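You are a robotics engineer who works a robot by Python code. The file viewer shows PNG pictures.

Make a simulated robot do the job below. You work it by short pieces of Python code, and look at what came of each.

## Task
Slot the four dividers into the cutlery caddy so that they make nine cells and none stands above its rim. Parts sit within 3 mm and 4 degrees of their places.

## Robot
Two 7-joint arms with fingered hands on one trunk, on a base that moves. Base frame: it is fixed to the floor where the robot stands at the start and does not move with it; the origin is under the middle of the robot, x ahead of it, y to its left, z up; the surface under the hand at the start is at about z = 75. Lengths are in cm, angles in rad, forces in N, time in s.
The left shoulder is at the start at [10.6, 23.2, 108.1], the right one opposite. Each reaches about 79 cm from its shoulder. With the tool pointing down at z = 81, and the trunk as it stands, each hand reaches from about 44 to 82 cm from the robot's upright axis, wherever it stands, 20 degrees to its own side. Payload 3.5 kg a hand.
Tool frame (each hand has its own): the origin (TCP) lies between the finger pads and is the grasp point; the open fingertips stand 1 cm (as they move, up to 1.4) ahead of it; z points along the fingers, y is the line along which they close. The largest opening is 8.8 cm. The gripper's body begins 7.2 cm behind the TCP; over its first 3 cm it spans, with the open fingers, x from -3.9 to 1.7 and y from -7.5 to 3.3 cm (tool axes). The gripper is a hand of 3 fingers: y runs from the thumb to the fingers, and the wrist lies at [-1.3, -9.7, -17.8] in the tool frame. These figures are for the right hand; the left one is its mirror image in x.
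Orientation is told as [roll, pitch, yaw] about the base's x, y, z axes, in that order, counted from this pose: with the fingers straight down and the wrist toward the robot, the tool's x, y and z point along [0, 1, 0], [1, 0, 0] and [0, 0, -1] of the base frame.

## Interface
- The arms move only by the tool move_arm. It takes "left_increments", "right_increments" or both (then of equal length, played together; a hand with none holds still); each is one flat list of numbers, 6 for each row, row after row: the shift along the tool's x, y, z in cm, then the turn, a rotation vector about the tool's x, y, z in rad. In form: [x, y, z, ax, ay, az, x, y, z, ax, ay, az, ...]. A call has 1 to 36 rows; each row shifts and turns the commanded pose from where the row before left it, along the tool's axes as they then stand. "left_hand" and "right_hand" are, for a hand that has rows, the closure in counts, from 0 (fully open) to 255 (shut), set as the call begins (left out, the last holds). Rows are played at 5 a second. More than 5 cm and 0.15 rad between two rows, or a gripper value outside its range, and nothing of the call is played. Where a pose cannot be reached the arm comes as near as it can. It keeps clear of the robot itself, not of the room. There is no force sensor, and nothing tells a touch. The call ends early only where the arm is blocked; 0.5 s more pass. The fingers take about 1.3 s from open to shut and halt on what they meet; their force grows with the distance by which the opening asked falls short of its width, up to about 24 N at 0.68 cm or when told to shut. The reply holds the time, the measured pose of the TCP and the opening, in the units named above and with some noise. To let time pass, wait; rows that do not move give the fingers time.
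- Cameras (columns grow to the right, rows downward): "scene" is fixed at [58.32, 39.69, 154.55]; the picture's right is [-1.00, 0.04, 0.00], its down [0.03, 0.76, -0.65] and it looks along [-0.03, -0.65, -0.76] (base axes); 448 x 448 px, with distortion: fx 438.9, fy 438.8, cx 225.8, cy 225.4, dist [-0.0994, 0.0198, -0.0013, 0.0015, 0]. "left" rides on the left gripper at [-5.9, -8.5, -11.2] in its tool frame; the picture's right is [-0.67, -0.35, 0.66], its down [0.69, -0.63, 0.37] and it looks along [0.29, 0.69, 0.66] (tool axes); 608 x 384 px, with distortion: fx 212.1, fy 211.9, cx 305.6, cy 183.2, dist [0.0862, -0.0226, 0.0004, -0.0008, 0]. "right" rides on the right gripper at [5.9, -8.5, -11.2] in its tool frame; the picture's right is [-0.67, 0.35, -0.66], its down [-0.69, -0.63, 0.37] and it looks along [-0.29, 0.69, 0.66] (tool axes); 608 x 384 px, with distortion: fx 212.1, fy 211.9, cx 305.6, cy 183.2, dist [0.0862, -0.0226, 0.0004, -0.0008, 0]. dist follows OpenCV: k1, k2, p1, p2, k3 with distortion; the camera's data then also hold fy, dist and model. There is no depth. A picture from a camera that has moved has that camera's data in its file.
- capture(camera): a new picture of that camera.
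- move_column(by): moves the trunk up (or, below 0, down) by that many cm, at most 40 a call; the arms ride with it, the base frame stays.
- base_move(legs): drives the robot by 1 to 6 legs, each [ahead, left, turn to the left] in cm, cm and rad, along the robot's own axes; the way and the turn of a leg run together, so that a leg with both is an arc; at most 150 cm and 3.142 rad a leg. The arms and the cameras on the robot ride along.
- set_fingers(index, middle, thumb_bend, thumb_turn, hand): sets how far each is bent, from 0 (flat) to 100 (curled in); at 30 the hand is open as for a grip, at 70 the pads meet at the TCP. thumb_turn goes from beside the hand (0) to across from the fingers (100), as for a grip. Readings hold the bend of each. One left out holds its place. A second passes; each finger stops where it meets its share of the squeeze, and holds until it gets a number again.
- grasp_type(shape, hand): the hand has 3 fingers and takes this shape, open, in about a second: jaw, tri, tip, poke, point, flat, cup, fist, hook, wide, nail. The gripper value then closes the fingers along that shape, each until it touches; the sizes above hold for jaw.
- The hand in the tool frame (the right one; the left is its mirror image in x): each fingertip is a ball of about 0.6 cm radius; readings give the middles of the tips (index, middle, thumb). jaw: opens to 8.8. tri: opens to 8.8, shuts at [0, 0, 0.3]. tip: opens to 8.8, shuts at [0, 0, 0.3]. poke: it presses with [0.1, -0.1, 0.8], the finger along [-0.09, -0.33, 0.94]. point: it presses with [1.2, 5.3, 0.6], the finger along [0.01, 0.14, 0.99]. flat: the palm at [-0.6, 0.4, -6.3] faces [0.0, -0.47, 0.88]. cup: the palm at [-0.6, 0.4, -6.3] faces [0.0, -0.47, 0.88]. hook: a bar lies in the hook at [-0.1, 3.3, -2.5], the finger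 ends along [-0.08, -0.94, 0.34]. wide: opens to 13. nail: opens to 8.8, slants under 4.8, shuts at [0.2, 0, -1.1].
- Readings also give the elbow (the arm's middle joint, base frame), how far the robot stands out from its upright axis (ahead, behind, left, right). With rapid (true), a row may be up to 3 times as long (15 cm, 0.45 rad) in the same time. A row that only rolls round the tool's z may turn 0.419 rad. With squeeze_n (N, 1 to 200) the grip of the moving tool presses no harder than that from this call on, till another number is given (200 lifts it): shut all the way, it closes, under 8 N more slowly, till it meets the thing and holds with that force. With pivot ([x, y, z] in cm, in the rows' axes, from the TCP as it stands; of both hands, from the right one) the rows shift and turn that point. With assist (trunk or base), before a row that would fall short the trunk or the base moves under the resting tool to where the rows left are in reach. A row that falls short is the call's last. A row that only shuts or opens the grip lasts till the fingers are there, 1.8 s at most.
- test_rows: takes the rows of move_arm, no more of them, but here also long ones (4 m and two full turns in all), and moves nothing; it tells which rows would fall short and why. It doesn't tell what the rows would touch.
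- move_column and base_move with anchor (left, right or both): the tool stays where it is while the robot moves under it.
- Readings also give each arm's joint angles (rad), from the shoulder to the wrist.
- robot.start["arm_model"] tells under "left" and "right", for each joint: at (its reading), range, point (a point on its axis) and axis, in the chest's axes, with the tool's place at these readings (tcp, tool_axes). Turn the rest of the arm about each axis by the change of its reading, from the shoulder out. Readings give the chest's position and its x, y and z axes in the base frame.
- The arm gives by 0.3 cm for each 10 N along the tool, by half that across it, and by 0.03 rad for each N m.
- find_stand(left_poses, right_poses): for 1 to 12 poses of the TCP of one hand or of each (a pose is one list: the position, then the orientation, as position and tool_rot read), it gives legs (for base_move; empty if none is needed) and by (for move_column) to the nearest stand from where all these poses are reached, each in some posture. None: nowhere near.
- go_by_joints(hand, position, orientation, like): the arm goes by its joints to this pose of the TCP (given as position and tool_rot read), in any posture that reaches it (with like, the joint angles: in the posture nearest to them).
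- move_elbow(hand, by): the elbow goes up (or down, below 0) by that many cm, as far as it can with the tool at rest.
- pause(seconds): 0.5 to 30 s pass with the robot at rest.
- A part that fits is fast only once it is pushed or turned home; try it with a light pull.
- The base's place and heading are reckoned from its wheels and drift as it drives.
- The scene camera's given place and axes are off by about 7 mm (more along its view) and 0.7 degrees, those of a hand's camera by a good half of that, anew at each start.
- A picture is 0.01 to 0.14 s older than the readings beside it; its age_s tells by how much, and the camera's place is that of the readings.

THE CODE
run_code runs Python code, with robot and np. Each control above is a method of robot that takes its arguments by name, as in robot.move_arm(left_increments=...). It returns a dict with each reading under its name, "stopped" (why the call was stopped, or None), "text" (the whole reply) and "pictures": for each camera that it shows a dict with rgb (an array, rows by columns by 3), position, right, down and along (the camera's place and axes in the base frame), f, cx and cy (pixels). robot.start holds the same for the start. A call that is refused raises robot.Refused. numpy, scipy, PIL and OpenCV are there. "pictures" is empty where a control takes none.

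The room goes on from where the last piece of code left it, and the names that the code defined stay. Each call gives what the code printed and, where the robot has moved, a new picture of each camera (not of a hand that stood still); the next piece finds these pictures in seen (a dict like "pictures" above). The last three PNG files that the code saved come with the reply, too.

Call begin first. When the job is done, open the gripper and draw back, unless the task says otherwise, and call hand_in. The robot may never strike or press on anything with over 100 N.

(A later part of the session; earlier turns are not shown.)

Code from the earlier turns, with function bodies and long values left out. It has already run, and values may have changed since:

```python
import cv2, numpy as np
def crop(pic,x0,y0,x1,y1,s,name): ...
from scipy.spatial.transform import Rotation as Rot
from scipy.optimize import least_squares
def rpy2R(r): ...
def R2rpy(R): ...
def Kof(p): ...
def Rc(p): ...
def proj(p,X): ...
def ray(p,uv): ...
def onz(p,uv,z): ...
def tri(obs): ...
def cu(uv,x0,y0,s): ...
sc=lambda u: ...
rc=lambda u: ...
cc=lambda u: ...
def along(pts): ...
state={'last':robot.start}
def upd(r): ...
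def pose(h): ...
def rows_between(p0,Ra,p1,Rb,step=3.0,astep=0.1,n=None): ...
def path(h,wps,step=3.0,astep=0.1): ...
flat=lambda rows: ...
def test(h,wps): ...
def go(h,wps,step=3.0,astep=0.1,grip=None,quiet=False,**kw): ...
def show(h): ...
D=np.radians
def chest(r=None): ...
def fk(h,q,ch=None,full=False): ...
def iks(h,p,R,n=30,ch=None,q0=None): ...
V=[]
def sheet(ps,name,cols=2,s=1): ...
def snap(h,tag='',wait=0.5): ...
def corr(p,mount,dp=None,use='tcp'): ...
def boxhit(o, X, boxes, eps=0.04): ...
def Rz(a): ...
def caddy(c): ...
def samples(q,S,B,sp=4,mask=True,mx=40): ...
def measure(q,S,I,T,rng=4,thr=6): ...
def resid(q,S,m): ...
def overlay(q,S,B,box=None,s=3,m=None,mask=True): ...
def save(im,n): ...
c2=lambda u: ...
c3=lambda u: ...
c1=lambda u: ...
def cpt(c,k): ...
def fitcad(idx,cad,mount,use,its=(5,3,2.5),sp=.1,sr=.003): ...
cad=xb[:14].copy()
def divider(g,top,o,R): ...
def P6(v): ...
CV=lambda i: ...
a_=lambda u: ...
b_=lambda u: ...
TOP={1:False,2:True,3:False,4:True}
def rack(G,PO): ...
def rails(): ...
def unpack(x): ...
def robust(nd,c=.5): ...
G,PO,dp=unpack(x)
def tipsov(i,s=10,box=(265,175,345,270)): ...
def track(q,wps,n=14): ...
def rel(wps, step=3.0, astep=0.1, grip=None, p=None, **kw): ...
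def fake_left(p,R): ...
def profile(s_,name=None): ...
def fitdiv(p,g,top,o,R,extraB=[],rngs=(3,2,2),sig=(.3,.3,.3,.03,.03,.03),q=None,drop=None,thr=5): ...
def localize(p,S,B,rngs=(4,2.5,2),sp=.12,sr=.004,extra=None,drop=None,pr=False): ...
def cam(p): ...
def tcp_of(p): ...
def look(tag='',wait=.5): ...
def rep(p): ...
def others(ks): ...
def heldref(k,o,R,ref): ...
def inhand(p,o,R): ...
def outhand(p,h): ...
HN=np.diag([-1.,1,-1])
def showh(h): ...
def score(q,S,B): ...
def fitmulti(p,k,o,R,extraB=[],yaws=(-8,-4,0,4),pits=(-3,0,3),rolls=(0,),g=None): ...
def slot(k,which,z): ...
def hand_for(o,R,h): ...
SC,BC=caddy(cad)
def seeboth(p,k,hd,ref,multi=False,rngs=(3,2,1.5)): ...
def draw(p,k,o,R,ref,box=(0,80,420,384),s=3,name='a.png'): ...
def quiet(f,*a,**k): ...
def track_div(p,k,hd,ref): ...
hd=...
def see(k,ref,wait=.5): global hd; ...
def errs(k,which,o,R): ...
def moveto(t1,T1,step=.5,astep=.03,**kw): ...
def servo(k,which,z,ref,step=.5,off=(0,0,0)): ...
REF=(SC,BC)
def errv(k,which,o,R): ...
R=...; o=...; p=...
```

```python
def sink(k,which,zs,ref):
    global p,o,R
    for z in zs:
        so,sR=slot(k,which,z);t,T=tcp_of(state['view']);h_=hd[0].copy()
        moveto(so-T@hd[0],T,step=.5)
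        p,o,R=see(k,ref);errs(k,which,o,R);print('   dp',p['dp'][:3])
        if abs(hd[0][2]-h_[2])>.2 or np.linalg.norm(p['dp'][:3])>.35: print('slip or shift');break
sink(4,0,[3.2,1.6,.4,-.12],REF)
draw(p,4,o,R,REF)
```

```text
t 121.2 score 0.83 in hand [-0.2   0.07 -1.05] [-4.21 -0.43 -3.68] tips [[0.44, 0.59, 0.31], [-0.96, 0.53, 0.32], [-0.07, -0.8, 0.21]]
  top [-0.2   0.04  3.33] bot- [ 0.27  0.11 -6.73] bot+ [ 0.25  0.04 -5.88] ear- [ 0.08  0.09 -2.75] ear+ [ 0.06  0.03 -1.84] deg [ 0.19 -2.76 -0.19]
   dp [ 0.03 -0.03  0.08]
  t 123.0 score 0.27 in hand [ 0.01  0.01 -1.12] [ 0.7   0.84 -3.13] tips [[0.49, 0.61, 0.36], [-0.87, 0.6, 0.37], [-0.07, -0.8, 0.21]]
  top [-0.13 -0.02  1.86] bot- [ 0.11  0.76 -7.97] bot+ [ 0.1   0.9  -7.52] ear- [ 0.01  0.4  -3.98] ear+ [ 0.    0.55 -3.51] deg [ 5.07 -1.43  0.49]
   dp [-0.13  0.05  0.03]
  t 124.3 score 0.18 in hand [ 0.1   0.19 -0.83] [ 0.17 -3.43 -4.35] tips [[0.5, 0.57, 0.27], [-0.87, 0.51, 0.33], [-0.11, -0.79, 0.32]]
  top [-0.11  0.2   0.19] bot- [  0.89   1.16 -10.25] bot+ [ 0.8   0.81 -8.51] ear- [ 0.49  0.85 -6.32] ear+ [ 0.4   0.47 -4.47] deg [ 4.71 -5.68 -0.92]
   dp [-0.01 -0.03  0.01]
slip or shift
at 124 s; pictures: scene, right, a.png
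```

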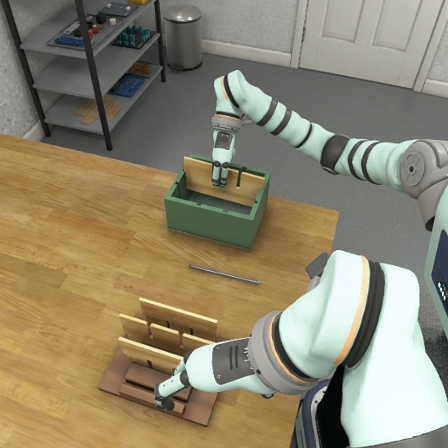

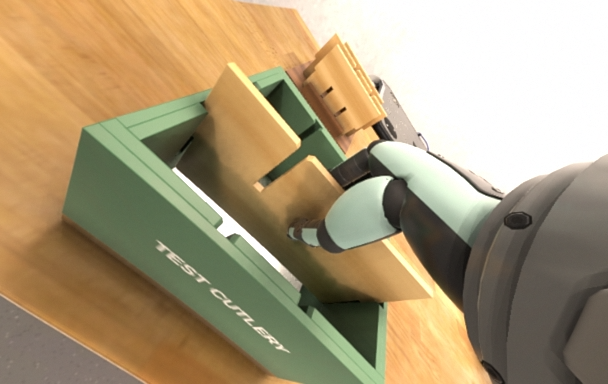

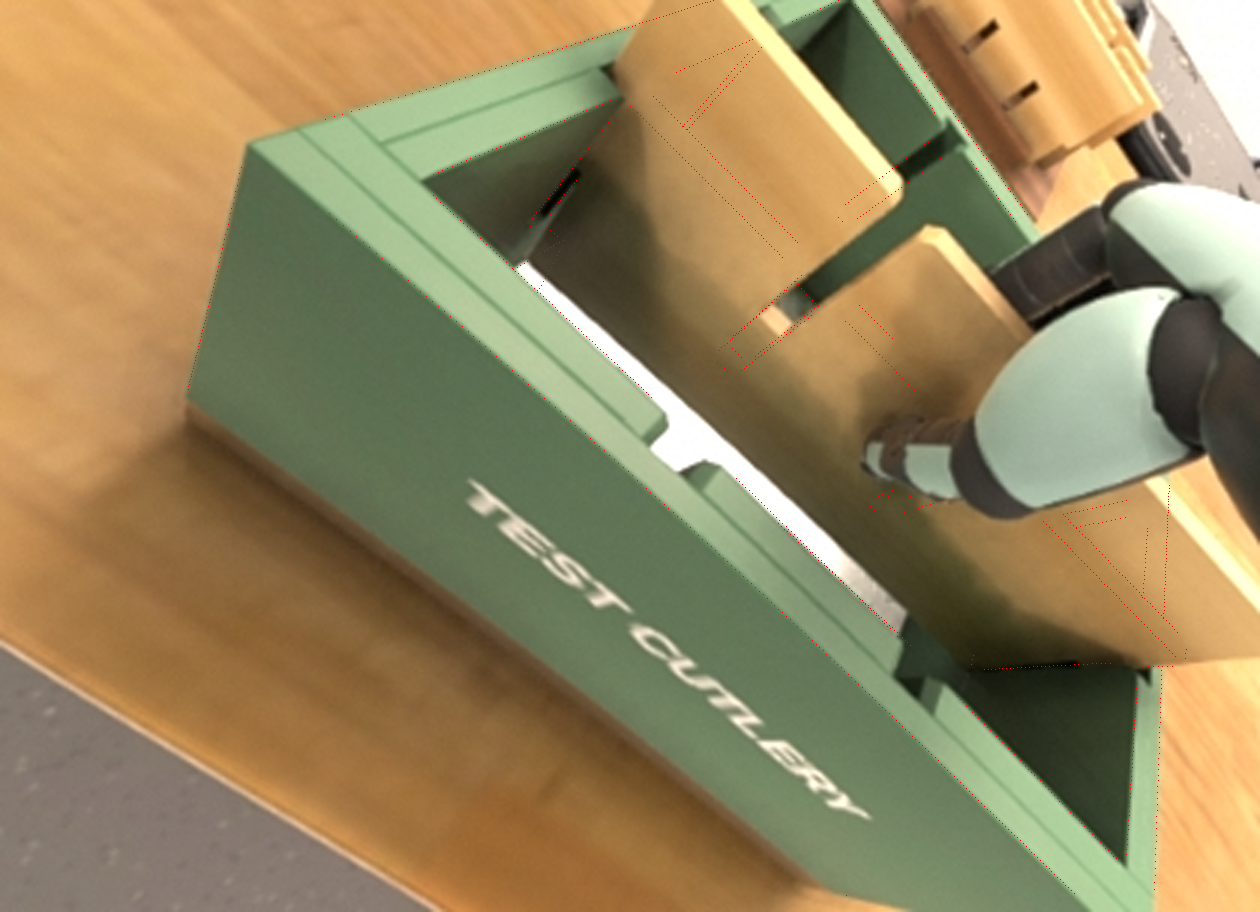

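```python
def fitfree(p,k,which,ref,zs=np.arange(-.3,4.6,.4),pits=(-4,-2,0,2,4)):
    q=cam(p);res=[]
    for z in zs:
        for b in pits:
            so,sR=slot(k,which,z);R_=sR@Rot.from_rotvec([0,D(b),0]).as_matrix();o_=so+(sR-R_)@[0,0,-4]
            o1,R1=quiet(fitdiv,p,G[k],TOP[k],o_,R_,ref[1],rngs=(4,2),sig=(.2,.05,.3,.02,.03,.01));S,B=divider(G[k],TOP[k],o1,R1)
            res.append((score(q,S,B+ref[1]),o1,R1))
    res.sort(key=lambda r:-r[0]);print('  scores',np.array([r[0] for r in res[:5]]))
    return fitdiv(p,G[k],TOP[k],res[0][1],res[0][2],ref[1],rngs=(2,1.5))
for pp in V[-2:]:
    o,R=fitfree(pp,4,0,REF,zs=np.arange(2,4.1,.4));errs(4,0,o,R)
localize(p,SC,BC+divider(G[4],True,o,R)[1],pr=True);o,R=fitdiv(p,G[4],True,o,R,BC);errs(4,0,o,R);hd=inhand(p,o,R);showh(hd)
draw(p,4,o,R,REF,(60,40,460,384),3)
sv=snap('scene','',0);crop(sv,155,130,285,260,8,'b.png')
```

```text
scores [0.8  0.8  0.79 0.77 0.54]
  div shift [-0.    0.02 -0.01] deg [-0.08 -0.03 -0.04] n 259 med 0.21 sd [0.01 0.02 0.02] [0.13 0.09 0.11]
  top [-0.26  0.11  3.26] bot- [ 0.28  0.07 -6.86] bot+ [ 0.26  0.05 -5.89] ear- [ 0.06  0.09 -2.88] ear+ [ 0.04  0.06 -1.85] deg [-0.28 -3.13 -0.09]
  scores [0.79 0.79 0.79 0.56 0.53]
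  div shift [-0.    0.01 -0.01] deg [-0.07 -0.03 -0.03] n 268 med 0.22 sd [0.01 0.02 0.01] [0.13 0.08 0.1 ]
  top [-0.26  0.12  3.26] bot- [ 0.29  0.06 -6.87] bot+ [ 0.26  0.04 -5.89] ear- [ 0.06  0.09 -2.89] ear+ [ 0.04  0.07 -1.84] deg [-0.44 -3.18 -0.08]
  loc [-0.02 -0.03  0.01] [0.08 0.12 0.01] 250 0.17
  div shift [-0.  0. -0.] deg [-0.01 -0.   -0.02] n 271 med 0.22 sd [0.01 0.02 0.01] [0.13 0.08 0.1 ]
  top [-0.26  0.12  3.26] bot- [ 0.29  0.06 -6.87] bot+ [ 0.26  0.03 -5.89] ear- [ 0.06  0.09 -2.89] ear+ [ 0.03  0.06 -1.84] deg [-0.45 -3.18 -0.1 ]
  in hand [ 0.12  0.35 -3.89] deg [-4.9  -0.75 -3.52] tips [[0.5, 0.57, 0.27], [-0.87, 0.51, 0.33], [-0.11, -0.79, 0.32]]
at 124 s; pictures: a.png, b.png
```

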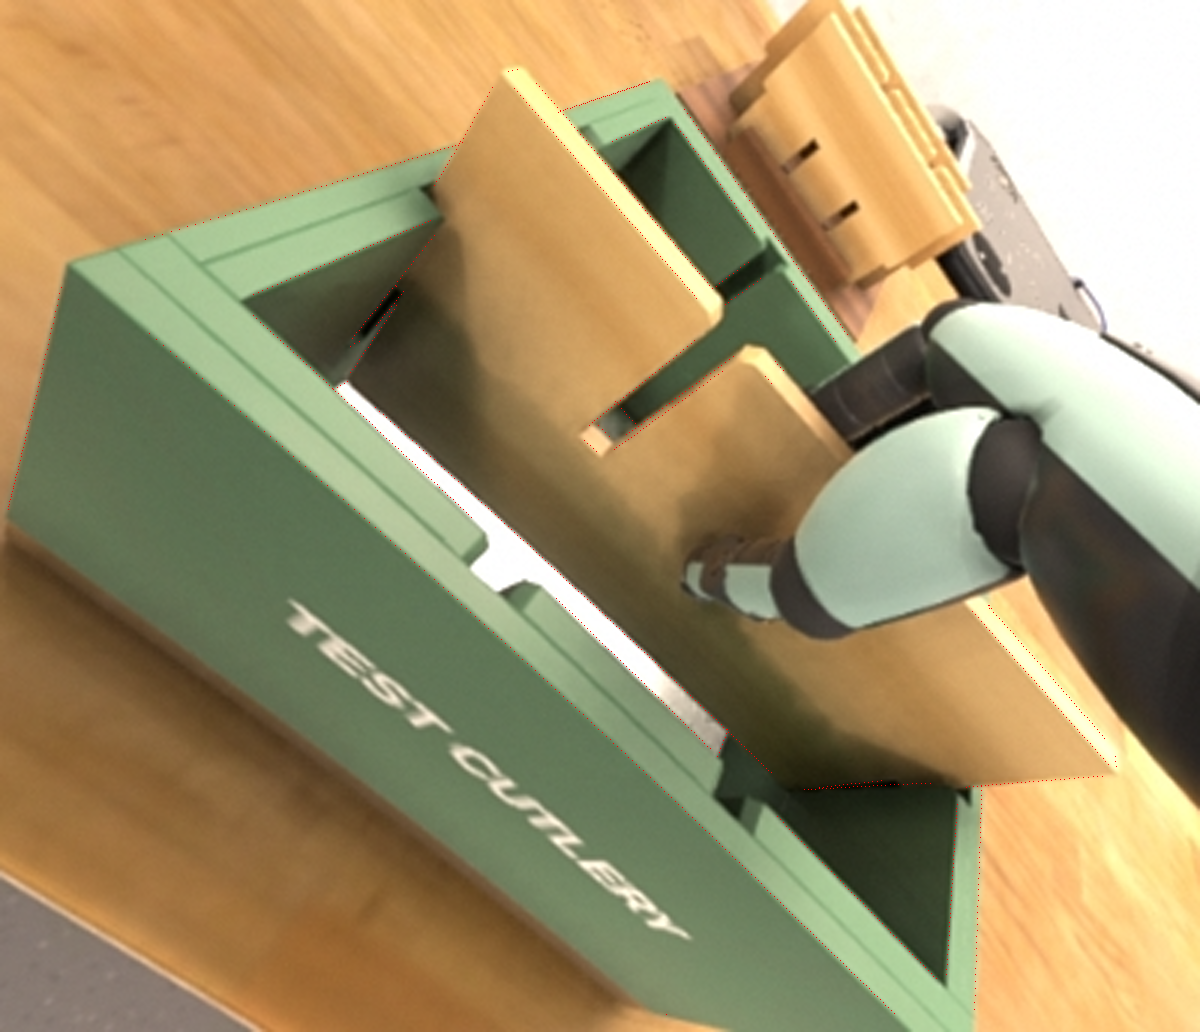

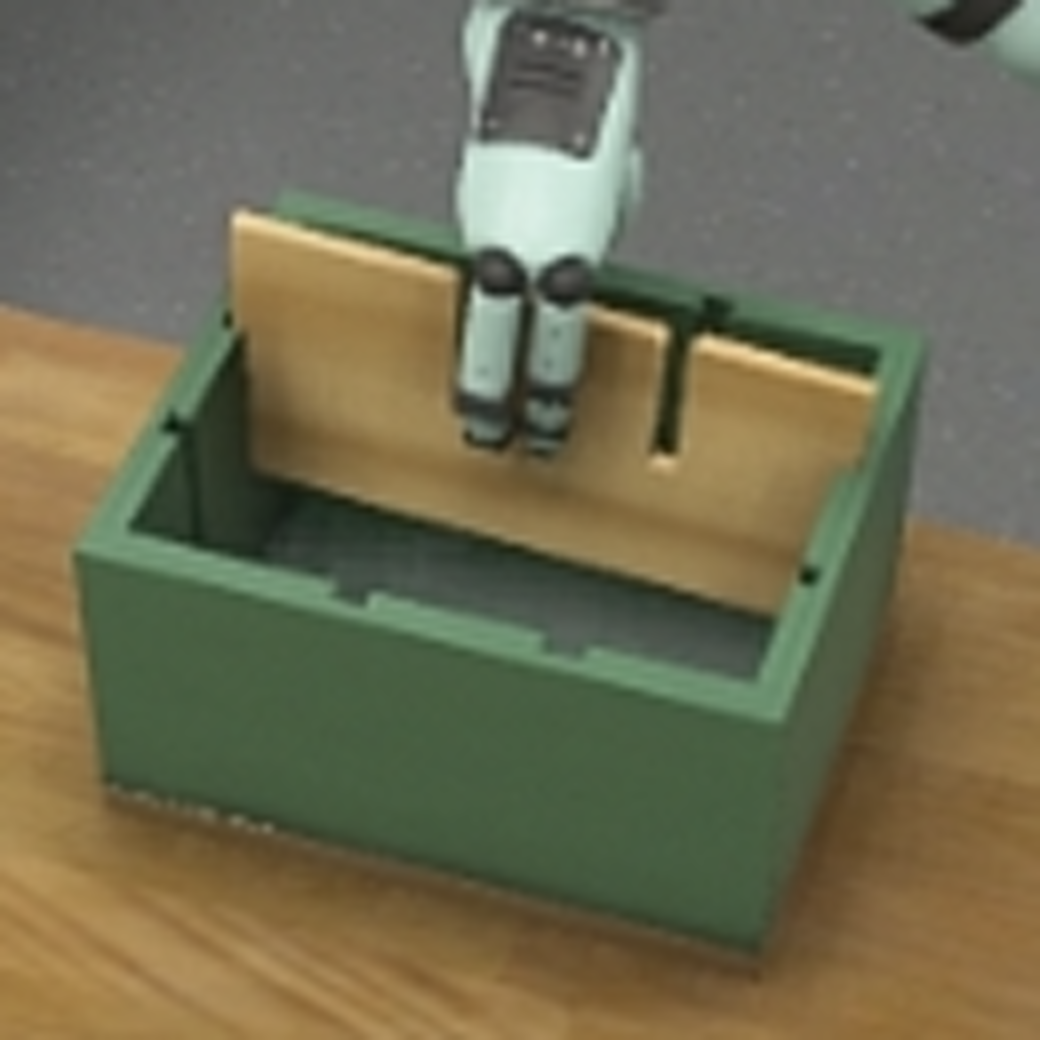

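```python
def track_div(p,k,hd,ref):
    o,R=outhand(p,hd);o,R=quiet(fitdiv,p,G[k],TOP[k],o,R,ref[1],rngs=(3,2,1.5));S,B=divider(G[k],TOP[k],o,R);sc_=score(cam(p),S,B+ref[1])
    if sc_<0.66:
        o0,R0_=outhand(p,hd);best=(sc_,o,R);piv=np.array([0,0,hd[0][2]-.3])
        for dz in(0,.6,1.2,-.5):
            for a in(0,-3,3,-7,7,-11,11) if dz==0 else (0,):
                for b in(0,-2.5,2.5):
                    R_=R0_@Rot.from_rotvec(D([0,b,a])).as_matrix();o_=o0+(R0_-R_)@piv+R_[:,2]*dz
                    o1,R1=quiet(fitdiv,p,G[k],TOP[k],o_,R_,ref[1],rngs=(5,3,2),sig=(.2,.1,.3,.05,.05,.05));S,B=divider(G[k],TOP[k],o1,R1);s1=score(cam(p),S,B+ref[1])
                    if s1>best[0]:best=(s1,o1,R1)
            if best[0]>.72:break
        sc_,o,R=best
    hd=inhand(p,o,R);state['score']=sc_
    print('  t',state['last']['time_s'],'score %.2f'%sc_,'in hand',hd[0],np.degrees(Rot.from_matrix(HN.T@hd[1]).as_rotvec()),'tips',p['tips'].tolist())
    return o,R,hd
t,T=tcp_of(p);moveto(t+[0,0,.4],T,step=.4)
p,o,R=see(4,REF);errs(4,0,o,R)
for i in range(5):
    p,o,R=servo(4,0,4.15,REF);e=errv(4,0,o,R)
    if state['score']<.6:break
    if max(abs(e['bm'][0]),abs(e['bp'][0]))<.07:
        p,o,R=servo(4,0,3.0,REF,step=.6);break
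draw(p,4,o,R,REF,(60,40,460,384),3)
```

```text
t 125.6 score 0.80 in hand [ 0.14  0.31 -3.87] [-4.34 -0.85 -3.72] tips [[0.5, 0.57, 0.27], [-0.87, 0.51, 0.33], [-0.06, -0.83, 0.27]]
  top [-0.26  0.07  3.26] bot- [ 0.29  0.12 -6.86] bot+ [ 0.26  0.03 -5.88] ear- [ 0.06  0.12 -2.88] ear+ [ 0.03  0.03 -1.84] deg [ 0.06 -3.18 -0.28]
  t 126.9 score 0.78 in hand [ 0.06  0.24 -3.88] [-3.6   0.03 -3.75] tips [[0.5, 0.57, 0.27], [-0.97, 0.58, 0.4], [-0.06, -0.83, 0.27]]
  top [ 0.11 -0.07  4.15] bot- [-0.02  0.1  -5.38] bot+ [-0.02  0.02 -5.62] ear- [ 0.03  0.04 -1.36] ear+ [ 0.03 -0.04 -1.61] deg [ 0.79  0.77 -0.24]
  t 128.2 score 0.81 in hand [ 0.07  0.24 -3.87] [-3.56 -0.03 -3.95] tips [[0.5, 0.57, 0.27], [-0.87, 0.4, 0.4], [-0.06, -0.83, 0.27]]
  top [ 0.03 -0.03  2.99] bot- [ 0.01 -0.01 -6.64] bot+ [ 0.01 -0.   -6.67] ear- [ 0.02 -0.02 -2.63] ear+ [ 0.02 -0.01 -2.65] deg [0.1  0.09 0.04]
at 128 s; pictures: scene, a.png
```

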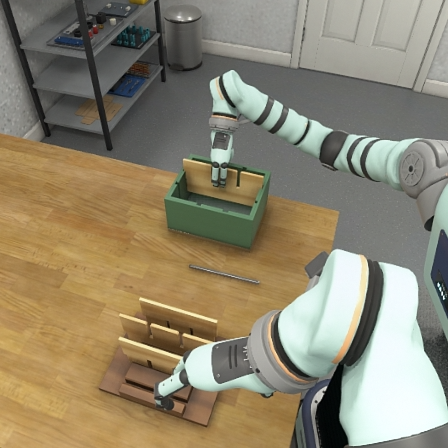

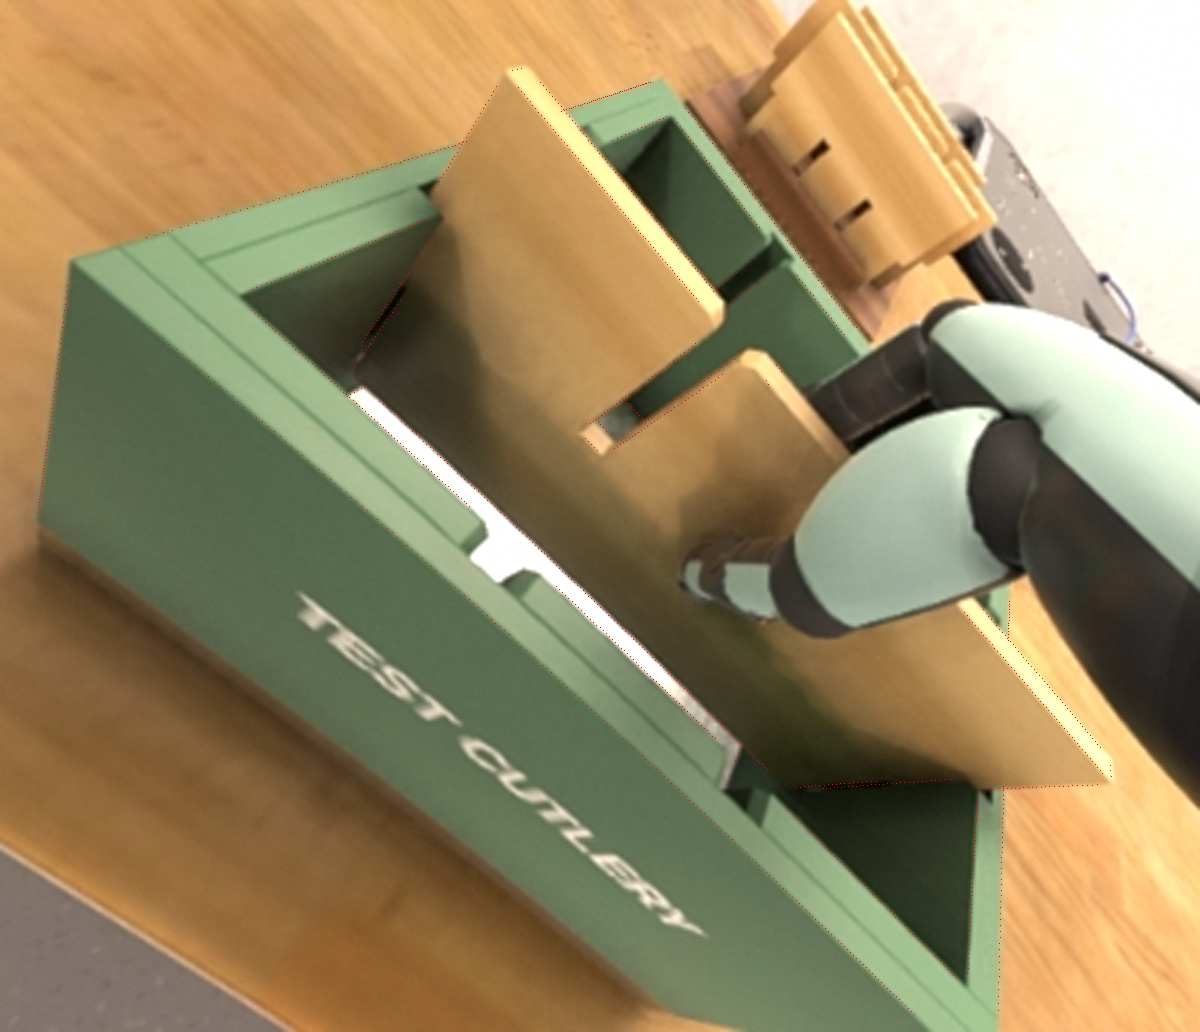

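```python
def sink(k,which,zs,ref):
    global p,o,R
    for z in zs:
        h_=hd[0].copy();p,o,R=servo(k,which,z,ref);print('   dp',p['dp'][:3])
        if abs(hd[0][2]-h_[2])>.2 or np.linalg.norm(p['dp'][:3])>.35 or state['score']<.55 or abs(errv(k,which,o,R)['top'][2]-z)>.3: print('slip or shift');break
sink(4,0,[1.8,.8,.2,-.2],REF)
draw(p,4,o,R,REF,(60,40,460,384),3)
```

```text
t 129.7 score 0.76 in hand [ 0.06  0.23 -3.88] [-3.56  0.01 -3.86] tips [[0.5, 0.57, 0.27], [-0.87, 0.4, 0.4], [-0.06, -0.83, 0.27]]
  top [-0.02  0.04  1.82] bot- [-0.03 -0.02 -7.83] bot+ [-0.03  0.01 -7.84] ear- [-0.02  0.   -3.81] ear+ [-0.02  0.03 -3.82] deg [-0.29  0.03  0.09]
   dp [-0.03 -0.12  0.19]
  t 131.1 score 0.80 in hand [ 0.07  0.18 -3.92] [-3.17  0.06 -3.72] tips [[0.5, 0.57, 0.27], [-0.77, 0.63, 0.38], [-0.06, -0.83, 0.27]]
  top [ 0.03 -0.05  0.79] bot- [-0.02  0.1  -8.81] bot+ [-0.02  0.01 -8.91] ear- [-0.    0.06 -4.79] ear+ [-0.   -0.04 -4.89] deg [ 0.6  0.3 -0.3]
   dp [ 0.01 -0.03  0.02]
  t 132.3 score 0.82 in hand [ 0.07  0.17 -3.92] [-2.4 -0.  -3.8] tips [[0.5, 0.57, 0.27], [-0.84, 0.46, 0.38], [-0.06, -0.83, 0.27]]
  top [0.02 0.01 0.28] bot- [ 0.06  0.13 -9.4 ] bot+ [ 0.06  0.13 -9.33] ear- [ 0.04  0.08 -5.39] ear+ [ 0.04  0.08 -5.31] deg [ 0.73 -0.24 -0.  ]
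   dp [-0.1  -0.08  0.11]
  t 133.5 score 0.84 in hand [ 0.07  0.11 -4.01] [-2.51  0.19 -3.56] tips [[0.5, 0.57, 0.27], [-1.04, 0.47, 0.42], [-0.06, -0.83, 0.27]]
  top [ 0.06 -0.08 -0.06] bot- [ 0.02 -0.14 -9.68] bot+ [ 0.02 -0.05 -9.74] ear- [ 0.04 -0.14 -5.66] ear+ [ 0.04 -0.04 -5.73] deg [-0.12  0.2   0.28]
   dp [-0.15 -0.01  0.02]
at 133 s; pictures: scene, right, a.png
```

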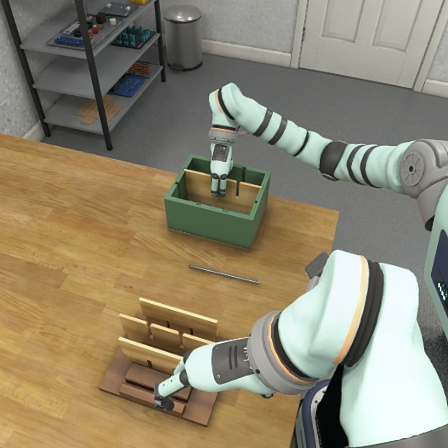

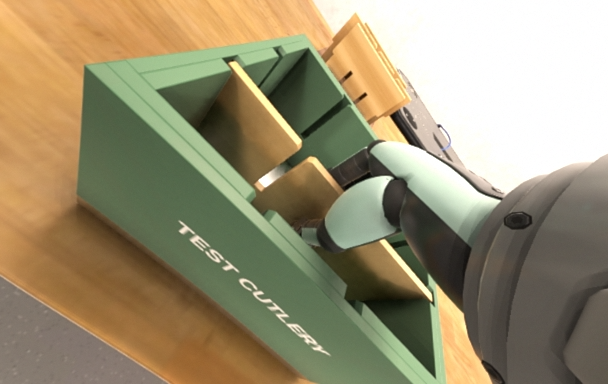

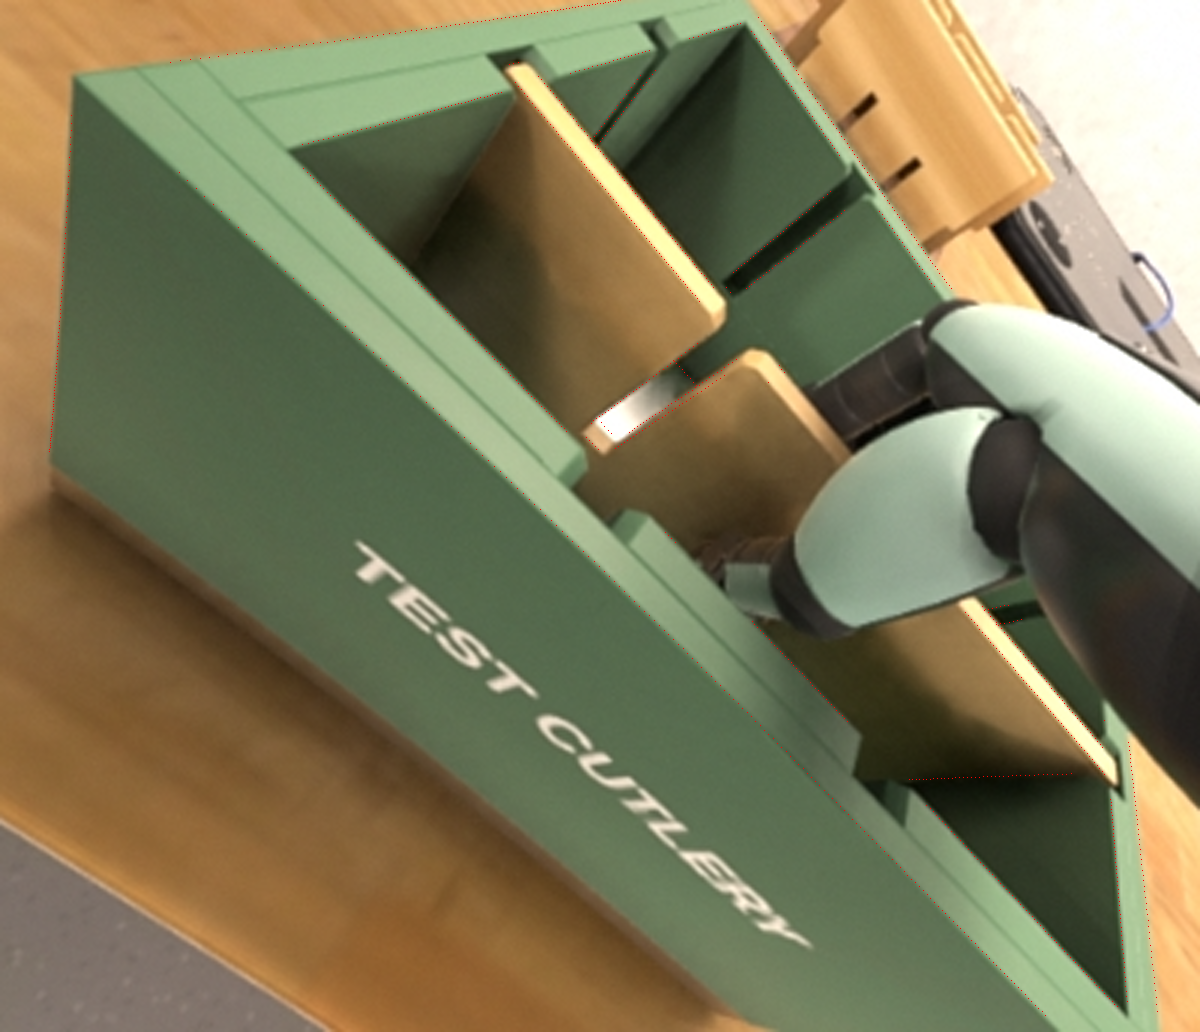

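```python
t,T=tcp_of(p);moveto(t-[0,0,.4],T,step=.3);p,o,R=see(4,REF);errs(4,0,o,R)
r=upd(robot.move_arm(right_increments=[0]*6*2,right_hand=212));print(r['right_finger_gap'])
PL={4:(o,R)}
def caddyref():
    S,B=caddy(cad);B=list(B)
    for k in PL:B+=divider(G[k],TOP[k],*PL[k])[1]
    return S,B
state['ref']=caddyref();p=look();t,T=tcp_of(p)
p=rel([(t+[0,0,7],T)],step=1)
p=rel([((58,-36,97),[0,0,D(60)])],step=2)
o,R=fitdiv(p,G[4],True,*PL[4],BC);errs(4,0,o,R);PL[4]=(o,R);print(p['dp'])
draw(p,4,o,R,REF,(0,60,400,384),3)
```

```text
t 134.5 score 0.82 in hand [ 0.03  0.01 -4.25] [-2.05  0.29 -3.49] tips [[0.5, 0.57, 0.27], [-0.94, 0.51, 0.3], [-0.1, -0.79, 0.26]]
  top [ 0.03 -0.16 -0.  ] bot- [-0.   -0.16 -9.62] bot+ [-0.   -0.06 -9.68] ear- [ 0.01 -0.18 -5.6 ] ear+ [ 0.01 -0.08 -5.67] deg [0.32 0.2  0.31]
1.4
tcp [ 54.52 -34.95  88.51] [-0.02 -2.44 73.86] err [-0.08 -0.    0.1 ] [0.03 0.04 0.09] gap 1.41 q [ 0.48  1.06  0.38  1.56  2.57 -2.37 -0.19] 
tcp [ 57.98 -35.99  96.99] [-0.09 -0.2  60.22] err [-0.02  0.01 -0.01] [ 0.13 -0.18  0.22] gap 1.41 q [ 0.69  1.22  0.3   1.47  2.53 -2.31  0.03] 
  div shift [ 0.01  0.17 -0.18] deg [-2.83 -0.44 -0.45] n 228 med 0.25 sd [0.03 0.06 0.18] [0.17 0.46 0.17]
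  top [ 0.04  0.01 -0.18] bot- [ 0.08 -0.39 -9.86] bot+ [ 0.08 -0.43 -9.78] ear- [ 0.06 -0.21 -5.85] ear+ [ 0.06 -0.25 -5.77] deg [-2.5  -0.24 -0.13]
[-0.05 -0.06  0.04 -0.   -0.   -0.  ]
at 141 s; pictures: scene, right, a.png
```

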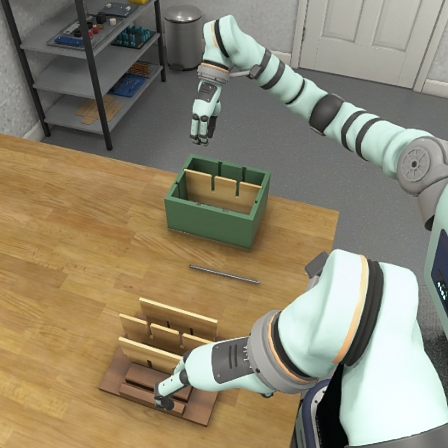

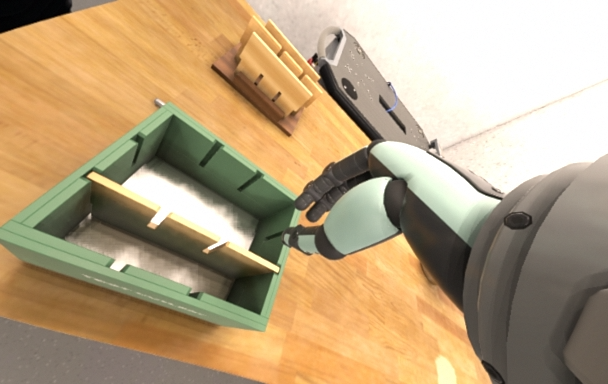

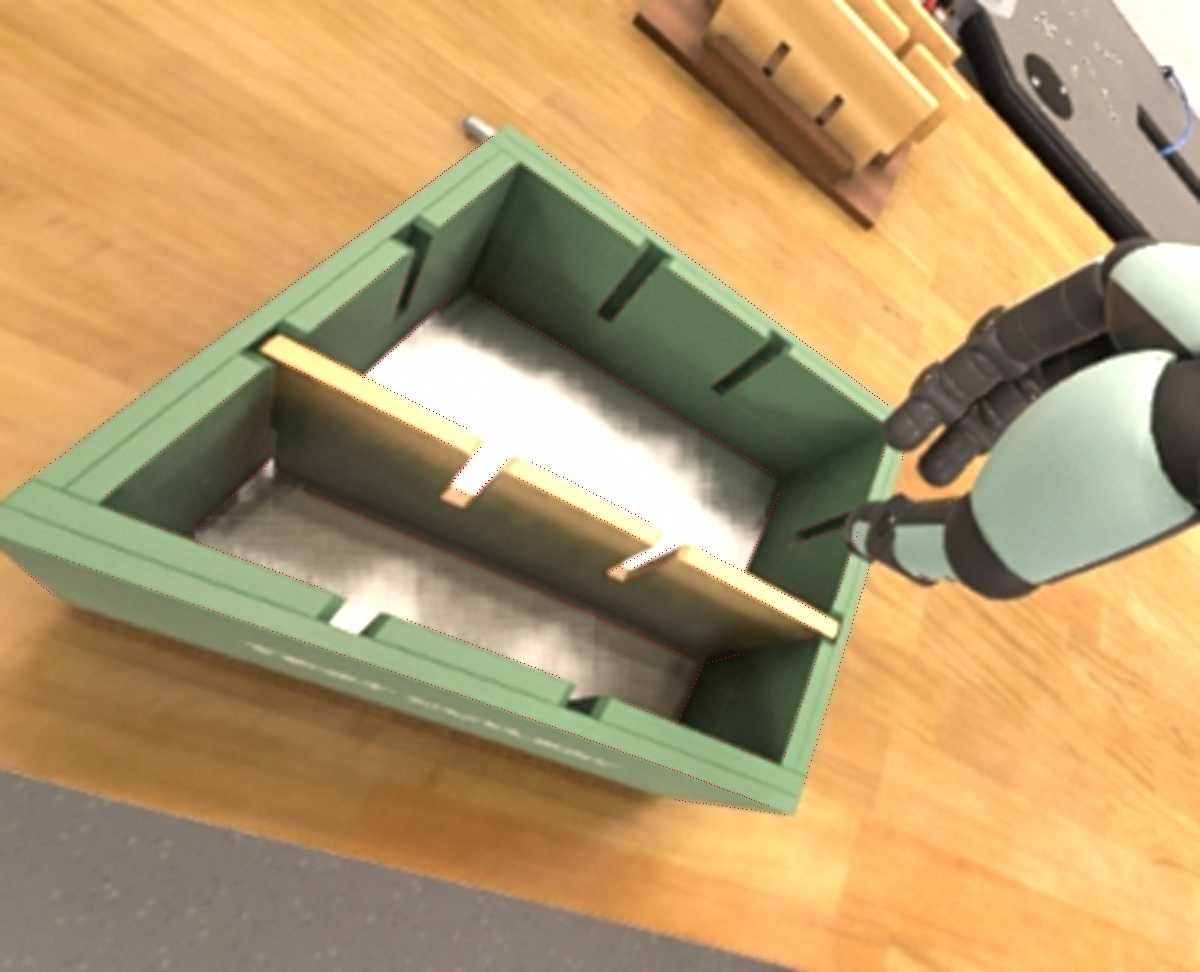

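```python
chest0=chest;c0_,C0_=chest0();bx=np.array([9.31,9.53,0])
def simbase(dx,dy,hd_):
    global chest
    Rb=Rz(D(hd_));ch=(bx+[dx,dy,0]+Rb@(c0_-bx),Rb@C0_);chest=lambda r=None:ch
for dx,dy,h_ in[(0,0,-20),(0,0,-30),(-2,-5,-20)]:
    simbase(dx,dy,h_);print(dx,dy,h_)
    q=iks('right',np.array([65.5,3.2,84]),rpy2R([0,0,D(70)]),1,q0=[1.22,0.71,-0.73,1.54,1.77,-1.44,0.07])[0][0]
    track(q,[((65.5,3.2,84),70),((65.5,3.2,98),70),((62,-15,100),20),((58,-28,100),-50),((56.2,-30.4,99),-112),((56.2,-30.4,84),-112)],n=8)
chest=chest0
```

```text
0 0 -20
 to [65.5  3.2 84. ] 70 q [ 1.53  0.23 -0.94  1.04  1.87 -1.37 -0.21] err 0.0 jump 0.01 margin 0.63 elbow [ 39.45 -22.03  99.18]
 to [65.5  3.2 98. ] 70 q [ 1.75  0.25 -0.78  1.03  2.03 -1.65 -0.01] err 0.0 jump 0.04 margin 0.64 elbow [ 40.75 -21.31 106.34]
 to [ 62. -15. 100.] 20 q [ 1.6   0.82 -0.83  1.66  1.77 -1.63  0.93] err 0.0 jump 0.14 margin 0.74 elbow [ 33.06 -36.92 107.23]
 to [ 58. -28. 100.] -50 q [ 1.92  1.08 -1.33  1.78  1.87 -2.01  2.28] err 0.0 jump 0.18 margin 0.7 elbow [ 28.5  -39.44 116.16]
 to [ 56.2 -30.4  99. ] -112 q [ 2.47  0.71 -2.31  1.38  2.64 -1.93  2.98] err 0.0 jump 0.15 margin 0.02 elbow [ 32.39 -27.27 126.59]
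 to [ 56.2 -30.4  84. ] -112 q [ 2.23  0.58 -2.4   1.41  2.42 -1.57  3.  ] err 0.0 jump 0.05 margin 0.0 elbow [ 36.89 -26.69 119.65]
0 0 -30
 to [65.5  3.2 84. ] 70 q [ 1.73 -0.11 -0.97  0.55  2.02 -1.35 -0.52] err 0.0 jump 0.02 margin 0.28 elbow [ 36.26 -15.81 102.58]
 to [65.5  3.2 98. ] 70 q [ 1.97 -0.07 -0.79  0.52  2.12 -1.62 -0.32] err 0.0 jump 0.04 margin 0.31 elbow [ 36.66 -15.2  110.04]
 to [ 62. -15. 100.] 20 q [ 1.73  0.57 -0.92  1.43  1.76 -1.55  0.78] err 0.0 jump 0.25 margin 0.46 elbow [ 30.61 -34.34 108.33]
 to [ 58. -28. 100.] -50 q [ 1.97  0.8  -1.34  1.57  1.81 -1.94  2.16] err 0.0 jump 0.19 margin 0.84 elbow [ 26.78 -37.06 115.92]
 to [ 56.2 -30.4  99. ] -112 q [ 2.38  0.46 -2.16  1.09  2.67 -2.04  2.92] err 0.0 jump 0.15 margin 0.08 elbow [ 31.03 -25.53 123.24]
 to [ 56.2 -30.4  84. ] -112 q [ 2.15  0.35 -2.22  1.12  2.44 -1.73  2.95] err 0.0 jump 0.05 margin 0.06 elbow [ 34.03 -25.98 115.71]
-2 -5 -20
 to [65.5  3.2 84. ] 70 q [ 1.64  0.04 -0.95  0.74  1.89 -1.31 -0.32] err 0.0 jump 0.0 margin 0.44 elbow [ 38.49 -20.69 101.17]
 to [65.5  3.2 98. ] 70 q [ 1.87  0.08 -0.8   0.72  2.02 -1.58 -0.13] err 0.0 jump 0.04 margin 0.45 elbow [ 39.19 -20.07 108.57]
 to [ 62. -15. 100.] 20 q [ 1.7   0.7  -0.92  1.57  1.73 -1.6   0.99] err 0.0 jump 0.2 margin 0.58 elbow [ 33.84 -38.45 108.46]
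 to [ 58. -28. 100.] -50 q [ 2.03  0.94 -1.45  1.71  1.92 -1.98  2.36] err 0.0 jump 0.19 margin 0.64 elbow [ 29.65 -40.84 118.05]
 to [ 56.2 -30.4  99. ] -112 q [ 2.48  0.55 -2.33  1.28  2.77 -1.95  3.  ] err 0.0 jump 0.13 margin 0.0 elbow [ 32.43 -27.94 126.24]
 to [ 56.2 -30.4  84. ] -112 q [ 2.25  0.41 -2.42  1.3   2.57 -1.59  3.  ] err 0.0 jump 0.05 margin 0.0 elbow [ 36.55 -27.15 119.06]
at 141 s; pictures: none, as the robot has not moved
```

```python
print('B 70->250');track([1.29,0.78,-0.87,1.55,-2.06,1.31,2.45],[((65.5,3.2,84),70),((65.5,3.2,98),70),((60,-15,100),100),((54,-24,100),160),((56.2,-30.4,99),248),((56.2,-30.4,84),248)],n=10)
for dx,dy,h_ in[(-9,-9,0),(-8,0,0),(3,15,0),(0,20,-10),(-8,10,-10)]:
    simbase(dx,dy,h_);print(dx,dy,h_)
    q=iks('right',np.array([58,-28,100]),rpy2R([0,0,D(-40)]),1,q0=[1.92,1.08,-1.33,1.78,1.87,-2.01,2.28])[0][0]
    track(q,[((58,-28,100),-40),((56.2,-30.4,99),-112),((56.2,-30.4,84),-112)],n=8)
chest=chest0
```

```text
B 70->250
 to [65.5  3.2 84. ] 70 q [ 1.24  0.77 -0.81  1.6  -2.13  1.36  2.46] err 0.0 jump 0.01 margin 0.54 elbow [ 44.77 -27.68  96.96]
 to [65.5  3.2 98. ] 70 q [ 1.49  0.82 -0.73  1.58 -2.06  1.63  2.45] err 0.0 jump 0.03 margin 0.53 elbow [ 46.93 -26.96 104.42]
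 to [ 60. -15. 100.] 100 q [ 1.42  1.28 -0.76  1.56 -1.59  1.92  1.48] err 0.0 jump 0.11 margin 0.63 elbow [ 39.   -37.44 108.83]
 to [ 54. -24. 100.] 160 q [ 2.1   1.41 -1.8   1.52 -1.68  2.49 -0.1 ] err 0.0 jump 0.16 margin 0.37 elbow [ 36.75 -36.4  119.15]
 to [ 56.2 -30.4  99. ] 248 q [ 2.42  1.41 -2.17  1.81 -2.3   2.35 -1.42] err 0.0 jump 0.21 margin 0.32 elbow [ 34.74 -35.48 123.29]
 to [ 56.2 -30.4  84. ] 248 q [ 1.93  1.35 -2.    1.84 -2.29  2.01 -1.03] err 0.0 jump 0.06 margin 0.43 elbow [ 38.73 -36.23 115.74]
-9 -9 0
 to [ 58. -28. 100.] -40 q [ 2.04  1.32 -1.57  1.83  1.87 -1.86  2.23] err 0.0 jump 0.01 margin 0.68 elbow [ 30.05 -43.63 118.78]
 to [ 56.2 -30.4  99. ] -112 q [ 2.51  0.8  -2.57  1.36  2.79 -1.91  3.  ] err 0.7 jump 0.18 margin 0.0 elbow [ 33.32 -29.29 127.38]
 to [ 56.2 -30.4  84. ] -112 q [ 2.23  0.71 -2.57  1.37  2.6  -1.56  3.  ] err 0.8 jump 0.05 margin 0.0 elbow [ 37.93 -28.45 120.02]
-8 0 0
 to [ 58. -28. 100.] -40 q [ 1.82  1.53 -1.36  1.83  1.79 -1.81  1.99] err 0.0 jump 0.01 margin 0.68 elbow [ 26.31 -39.26 116.09]
 to [ 56.2 -30.4  99. ] -112 q [ 2.47  1.06 -2.49  1.4   2.58 -1.97  3.  ] err 0.0 jump 0.22 margin 0.0 elbow [ 32.21 -27.43 125.97]
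 to [ 56.2 -30.4  84. ] -112 q [ 2.18  0.96 -2.51  1.43  2.36 -1.58  3.  ] err 0.0 jump 0.05 margin 0.0 elbow [ 36.71 -26.61 119.44]
3 15 0
 to [ 58. -28. 100.] -40 q [ 1.39  2.09 -1.11  1.96  1.78 -1.38  1.48] err 0.0 jump 0.01 margin 0.47 elbow [ 21.41 -27.39 118.33]
 to [ 56.2 -30.4  99. ] -112 q [ 2.58  1.71 -2.42  1.68  2.25 -2.25  3.  ] err 0.01 jump 1.06 margin 0.0 elbow [ 30.53 -25.51 120.46]
 to [ 56.2 -30.4  84. ] -112 q [ 1.86  1.65 -2.03  1.73  1.92 -1.84  3.  ] err 0.0 jump 0.11 margin 0.0 elbow [ 33.79 -26.27 115.17]
0 20 -10
 to [ 58. -28. 100.] -40 q [ 1.43  1.64 -0.98  1.6   1.72 -1.54  1.35] err 0.0 jump 0.0 margin 0.92 elbow [ 21.45 -24.7  113.31]
 to [ 56.2 -30.4  99. ] -112 q [ 2.    1.36 -1.77  1.25  2.16 -2.23  2.78] err 0.0 jump 0.21 margin 0.23 elbow [ 29.94 -20.24 117.57]
 to [ 56.2 -30.4  84. ] -112 q [ 1.79  1.27 -1.92  1.28  1.95 -1.78  2.74] err 0.0 jump 0.1 margin 0.25 elbow [ 32.15 -20.25 112.85]
-8 10 -10
 to [ 58. -28. 100.] -40 q [ 1.7   1.33 -1.19  1.5   1.69 -1.68  1.62] err 0.0 jump 0.0 margin 1.01 elbow [ 22.61 -31.1  113.45]
 to [ 56.2 -30.4  99. ] -112 q [ 2.13  0.98 -2.02  1.    2.39 -2.17  2.83] err 0.0 jump 0.2 margin 0.18 elbow [ 30.05 -22.08 119.33]
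 to [ 56.2 -30.4  84. ] -112 q [ 1.89  0.91 -2.05  1.04  2.18 -1.82  2.82] err 0.0 jump 0.07 margin 0.18 elbow [ 32.03 -22.51 112.48]
at 141 s; pictures: none, as the robot has not moved
```

```python
state['ref']=None
go('right',[((58,-30,108),[0,0,D(50)]),((60,-18,114),[0,0,D(50)])])
sol=iks('right',np.array([60,-18,114.]),rpy2R([0,0,D(70)]),1,q0=[1.5,1.3,-0.6,1.6,-1.75,1.9,2.0]);print(sol)
try:
    r=upd(robot.go_by_joints(hand='right',position=[60,-18,114],orientation=[0,0,float(D(70))],like=[float(v) for v in sol[0][0]]));show('right');print(r['stopped'])
except robot.Refused as e:print(e)
```

```text
right t 143.0 [59.91, -17.76, 114.12] [-0.003, 0.005, 0.872] gap 1.41 q [1.48, 1.288, -0.298, 1.637, 2.543, -2.175, 0.696] elb [38.55, -37.67, 111.0]
[(array([ 1.81,  1.46, -0.92,  1.49, -1.55,  1.9 ,  1.97]), np.float64(0.9659588409468891), array([ 35.69, -38.04, 116.86]))]
right t 147.9 [60.11, -17.98, 114.06] [0.002, 0.002, 1.224] gap 1.41 q [1.84, 1.473, -0.929, 1.497, -1.536, 1.904, 1.976] elb [35.42, -38.2, 116.85]
None
at 148 s; pictures: scene, right
```

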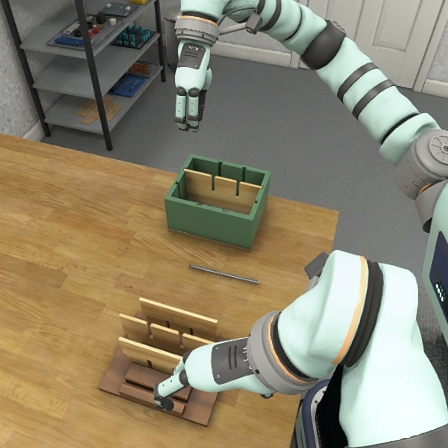

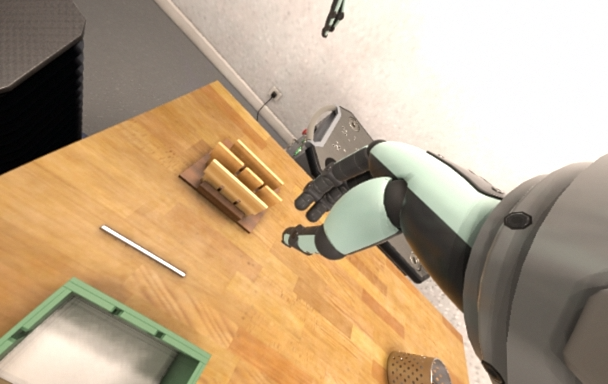

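```python
Y=lambda a:[0,0,D(a)]
test('right',[((65.5,3.2,98),Y(70)),((65.5,3.2,84.6),Y(70)),((65.5,3.2,99),Y(70)),((60,-15,100),Y(100)),((54,-24,100),Y(160)),((55,-27,100),Y(205)),((56.2,-30.4,99),Y(250)),((56.2,-30.4,84.5),Y(250))])
go('right',[((60,-15,100),Y(100)),((54,-24,100),Y(160))]);state['ref']=caddyref();i1=len(V);look()
go('right',[((55,-27,100),Y(205))]);look()
go('right',[((56.2,-30.4,99),Y(250))]);look()
go('right',[((56.2,-30.4,92),Y(250))]);look()
for p in V[i1:]:print(p['dp'][:3],np.degrees(p['dp'][3:]))
sheet(V[i1:],'a.png')
```

```text
every row is in reach
right fingertips at the last pose, as now bent (base frame): [[56.1, -31.9, 84.1], [54.8, -31.4, 84.0], [56.6, -29.0, 84.1]]
right t 151.7 [53.85, -23.77, 100.1] [-0.007, -0.003, 2.789] gap 1.41 q [1.894, 1.443, -1.47, 1.548, -1.869, 2.663, -0.129] elb [36.67, -37.71, 116.29]
right t 154.8 [54.96, -27.32, 99.91] [0.007, -0.002, -2.706] gap 1.41 q [2.386, 1.311, -2.168, 1.599, -2.037, 2.59, -0.972] elb [36.81, -33.45, 123.6]
right t 157.1 [56.33, -30.33, 99.02] [-0.004, -0.001, -1.917] gap 1.41 q [2.513, 1.403, -2.272, 1.84, -2.238, 2.278, -1.405] elb [34.15, -35.12, 124.42]
right t 158.6 [56.15, -30.45, 92.02] [0.004, 0.001, -1.92] gap 1.41 q [2.295, 1.407, -2.197, 1.899, -2.227, 2.107, -1.187] elb [36.01, -35.81, 121.33]
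[ 0.07 -0.13  0.03] [-0.01 -0.03  0.1 ]
[ 0.15 -0.16  0.01] [ 0.09  0.09 -0.02]
[ 0.11 -0.11  0.01] [-0.01  0.13 -0.01]
[ 0.09 -0.01  0.14] [0.1  0.11 0.04]
at 159 s; pictures: scene, right, a.png
```

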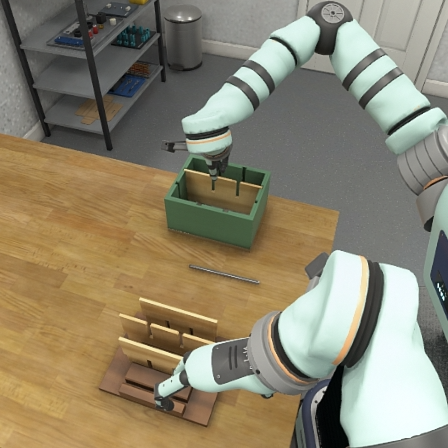

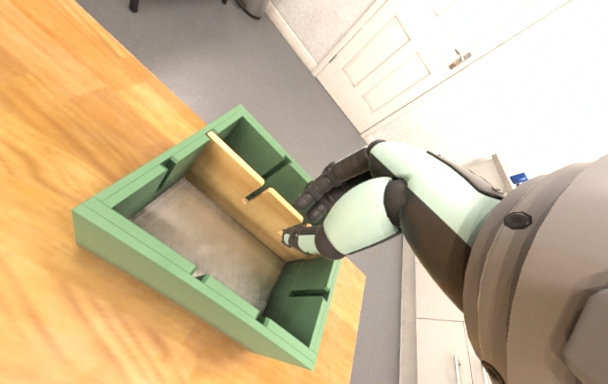

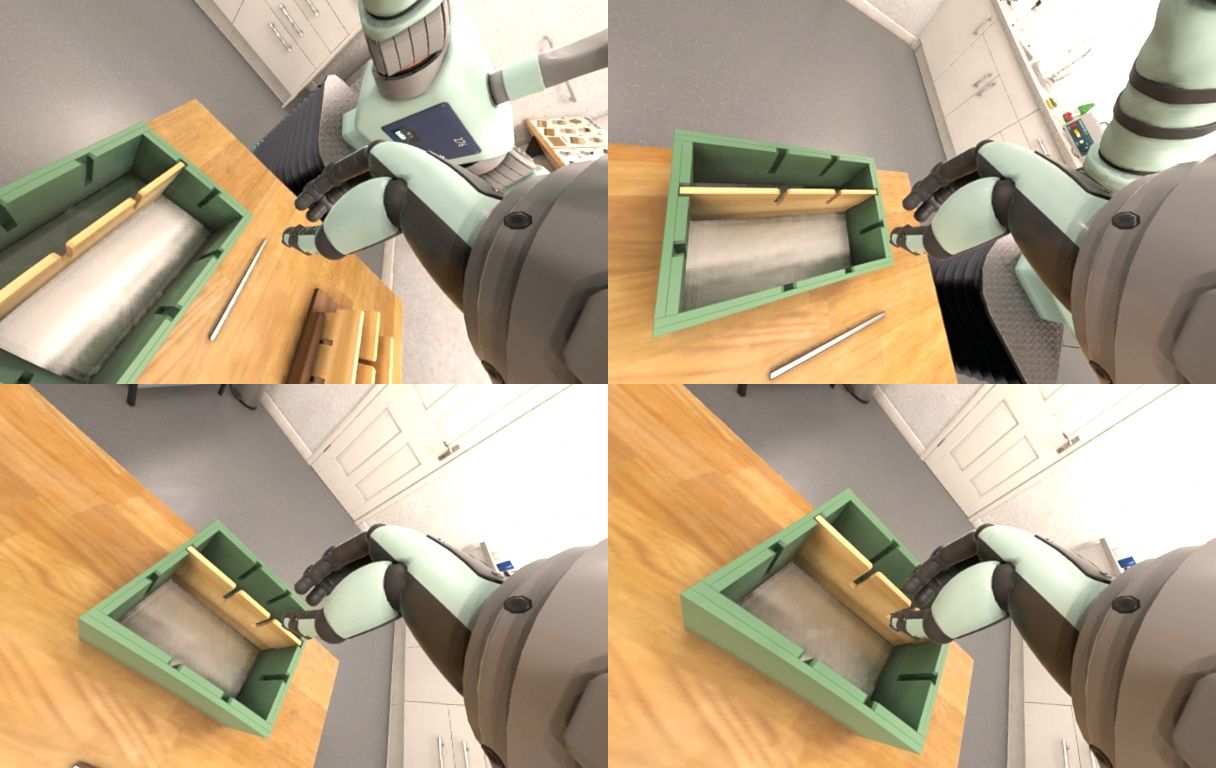

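```python
def fitplaced(views,ks,free=(0,1,2,3,4,7,8),its=(2.5,2,1.5)):
    n=len(ks);x=np.zeros(6*n+len(free))
    def mk(x):
        S=[];B=list(BC);out={}
        for j,k in enumerate(ks):
            g=G[k].copy();g[list(free)]+=x[6*n:];o,R=PL[k];o=o+R@x[6*j:6*j+3];R=R@Rot.from_rotvec(x[6*j+3:6*j+6]).as_matrix()
            s_,b_=divider(g,TOP[k],o,R);S.append(s_);B+=b_;out[k]=(o,R,g)
        for k in PL:
            if k not in ks:B+=divider(G[k],TOP[k],*PL[k])[1]
        return np.concatenate(S),B,out
    for rng in its:
        S,B,_=mk(x);ms=[measure(cam(p),S,*samples(cam(p),S,B,3,mx=25),rng) for p in views];nd=sum(len(m[0]) for m in ms)
        def f(x):
            S=mk(x)[0];return np.concatenate([resid(cam(p),S,m)/.8 for p,m in zip(views,ms)]+[x[:6*n]/np.tile([.3,.3,.3,.05,.05,.05],n),x[6*n:]/.2])
        s=least_squares(f,x,loss=robust(nd),x_scale='jac',max_nfev=15);x=s.x
    return mk(x)
S,B,out=fitplaced([V[i1-1]]+V[i1:],[4]);o,R,g=out[4];errs(4,0,o,R);print(g,G[4])
save(overlay(cam(V[i1+1]),S,B,(40,120,300,340),5),'a.png')
save(overlay(cam(V[i1]),S,B,(0,110,260,384),4),'b.png')
```

```text
top [ 0.06  0.   -0.13] bot- [ 0.06 -0.3  -9.77] bot+ [ 0.06 -0.3  -9.79] ear- [ 0.06 -0.17 -5.76] ear+ [ 0.06 -0.17 -5.77] deg [-1.79  0.04  0.  ]
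[18.87 17.82  5.63  9.99  0.63 -3.79  2.16  0.82  5.14] [18.87 17.68  5.63  9.65  0.62 -3.79  2.16  0.79  4.92]
at 159 s; pictures: a.png, b.png
```

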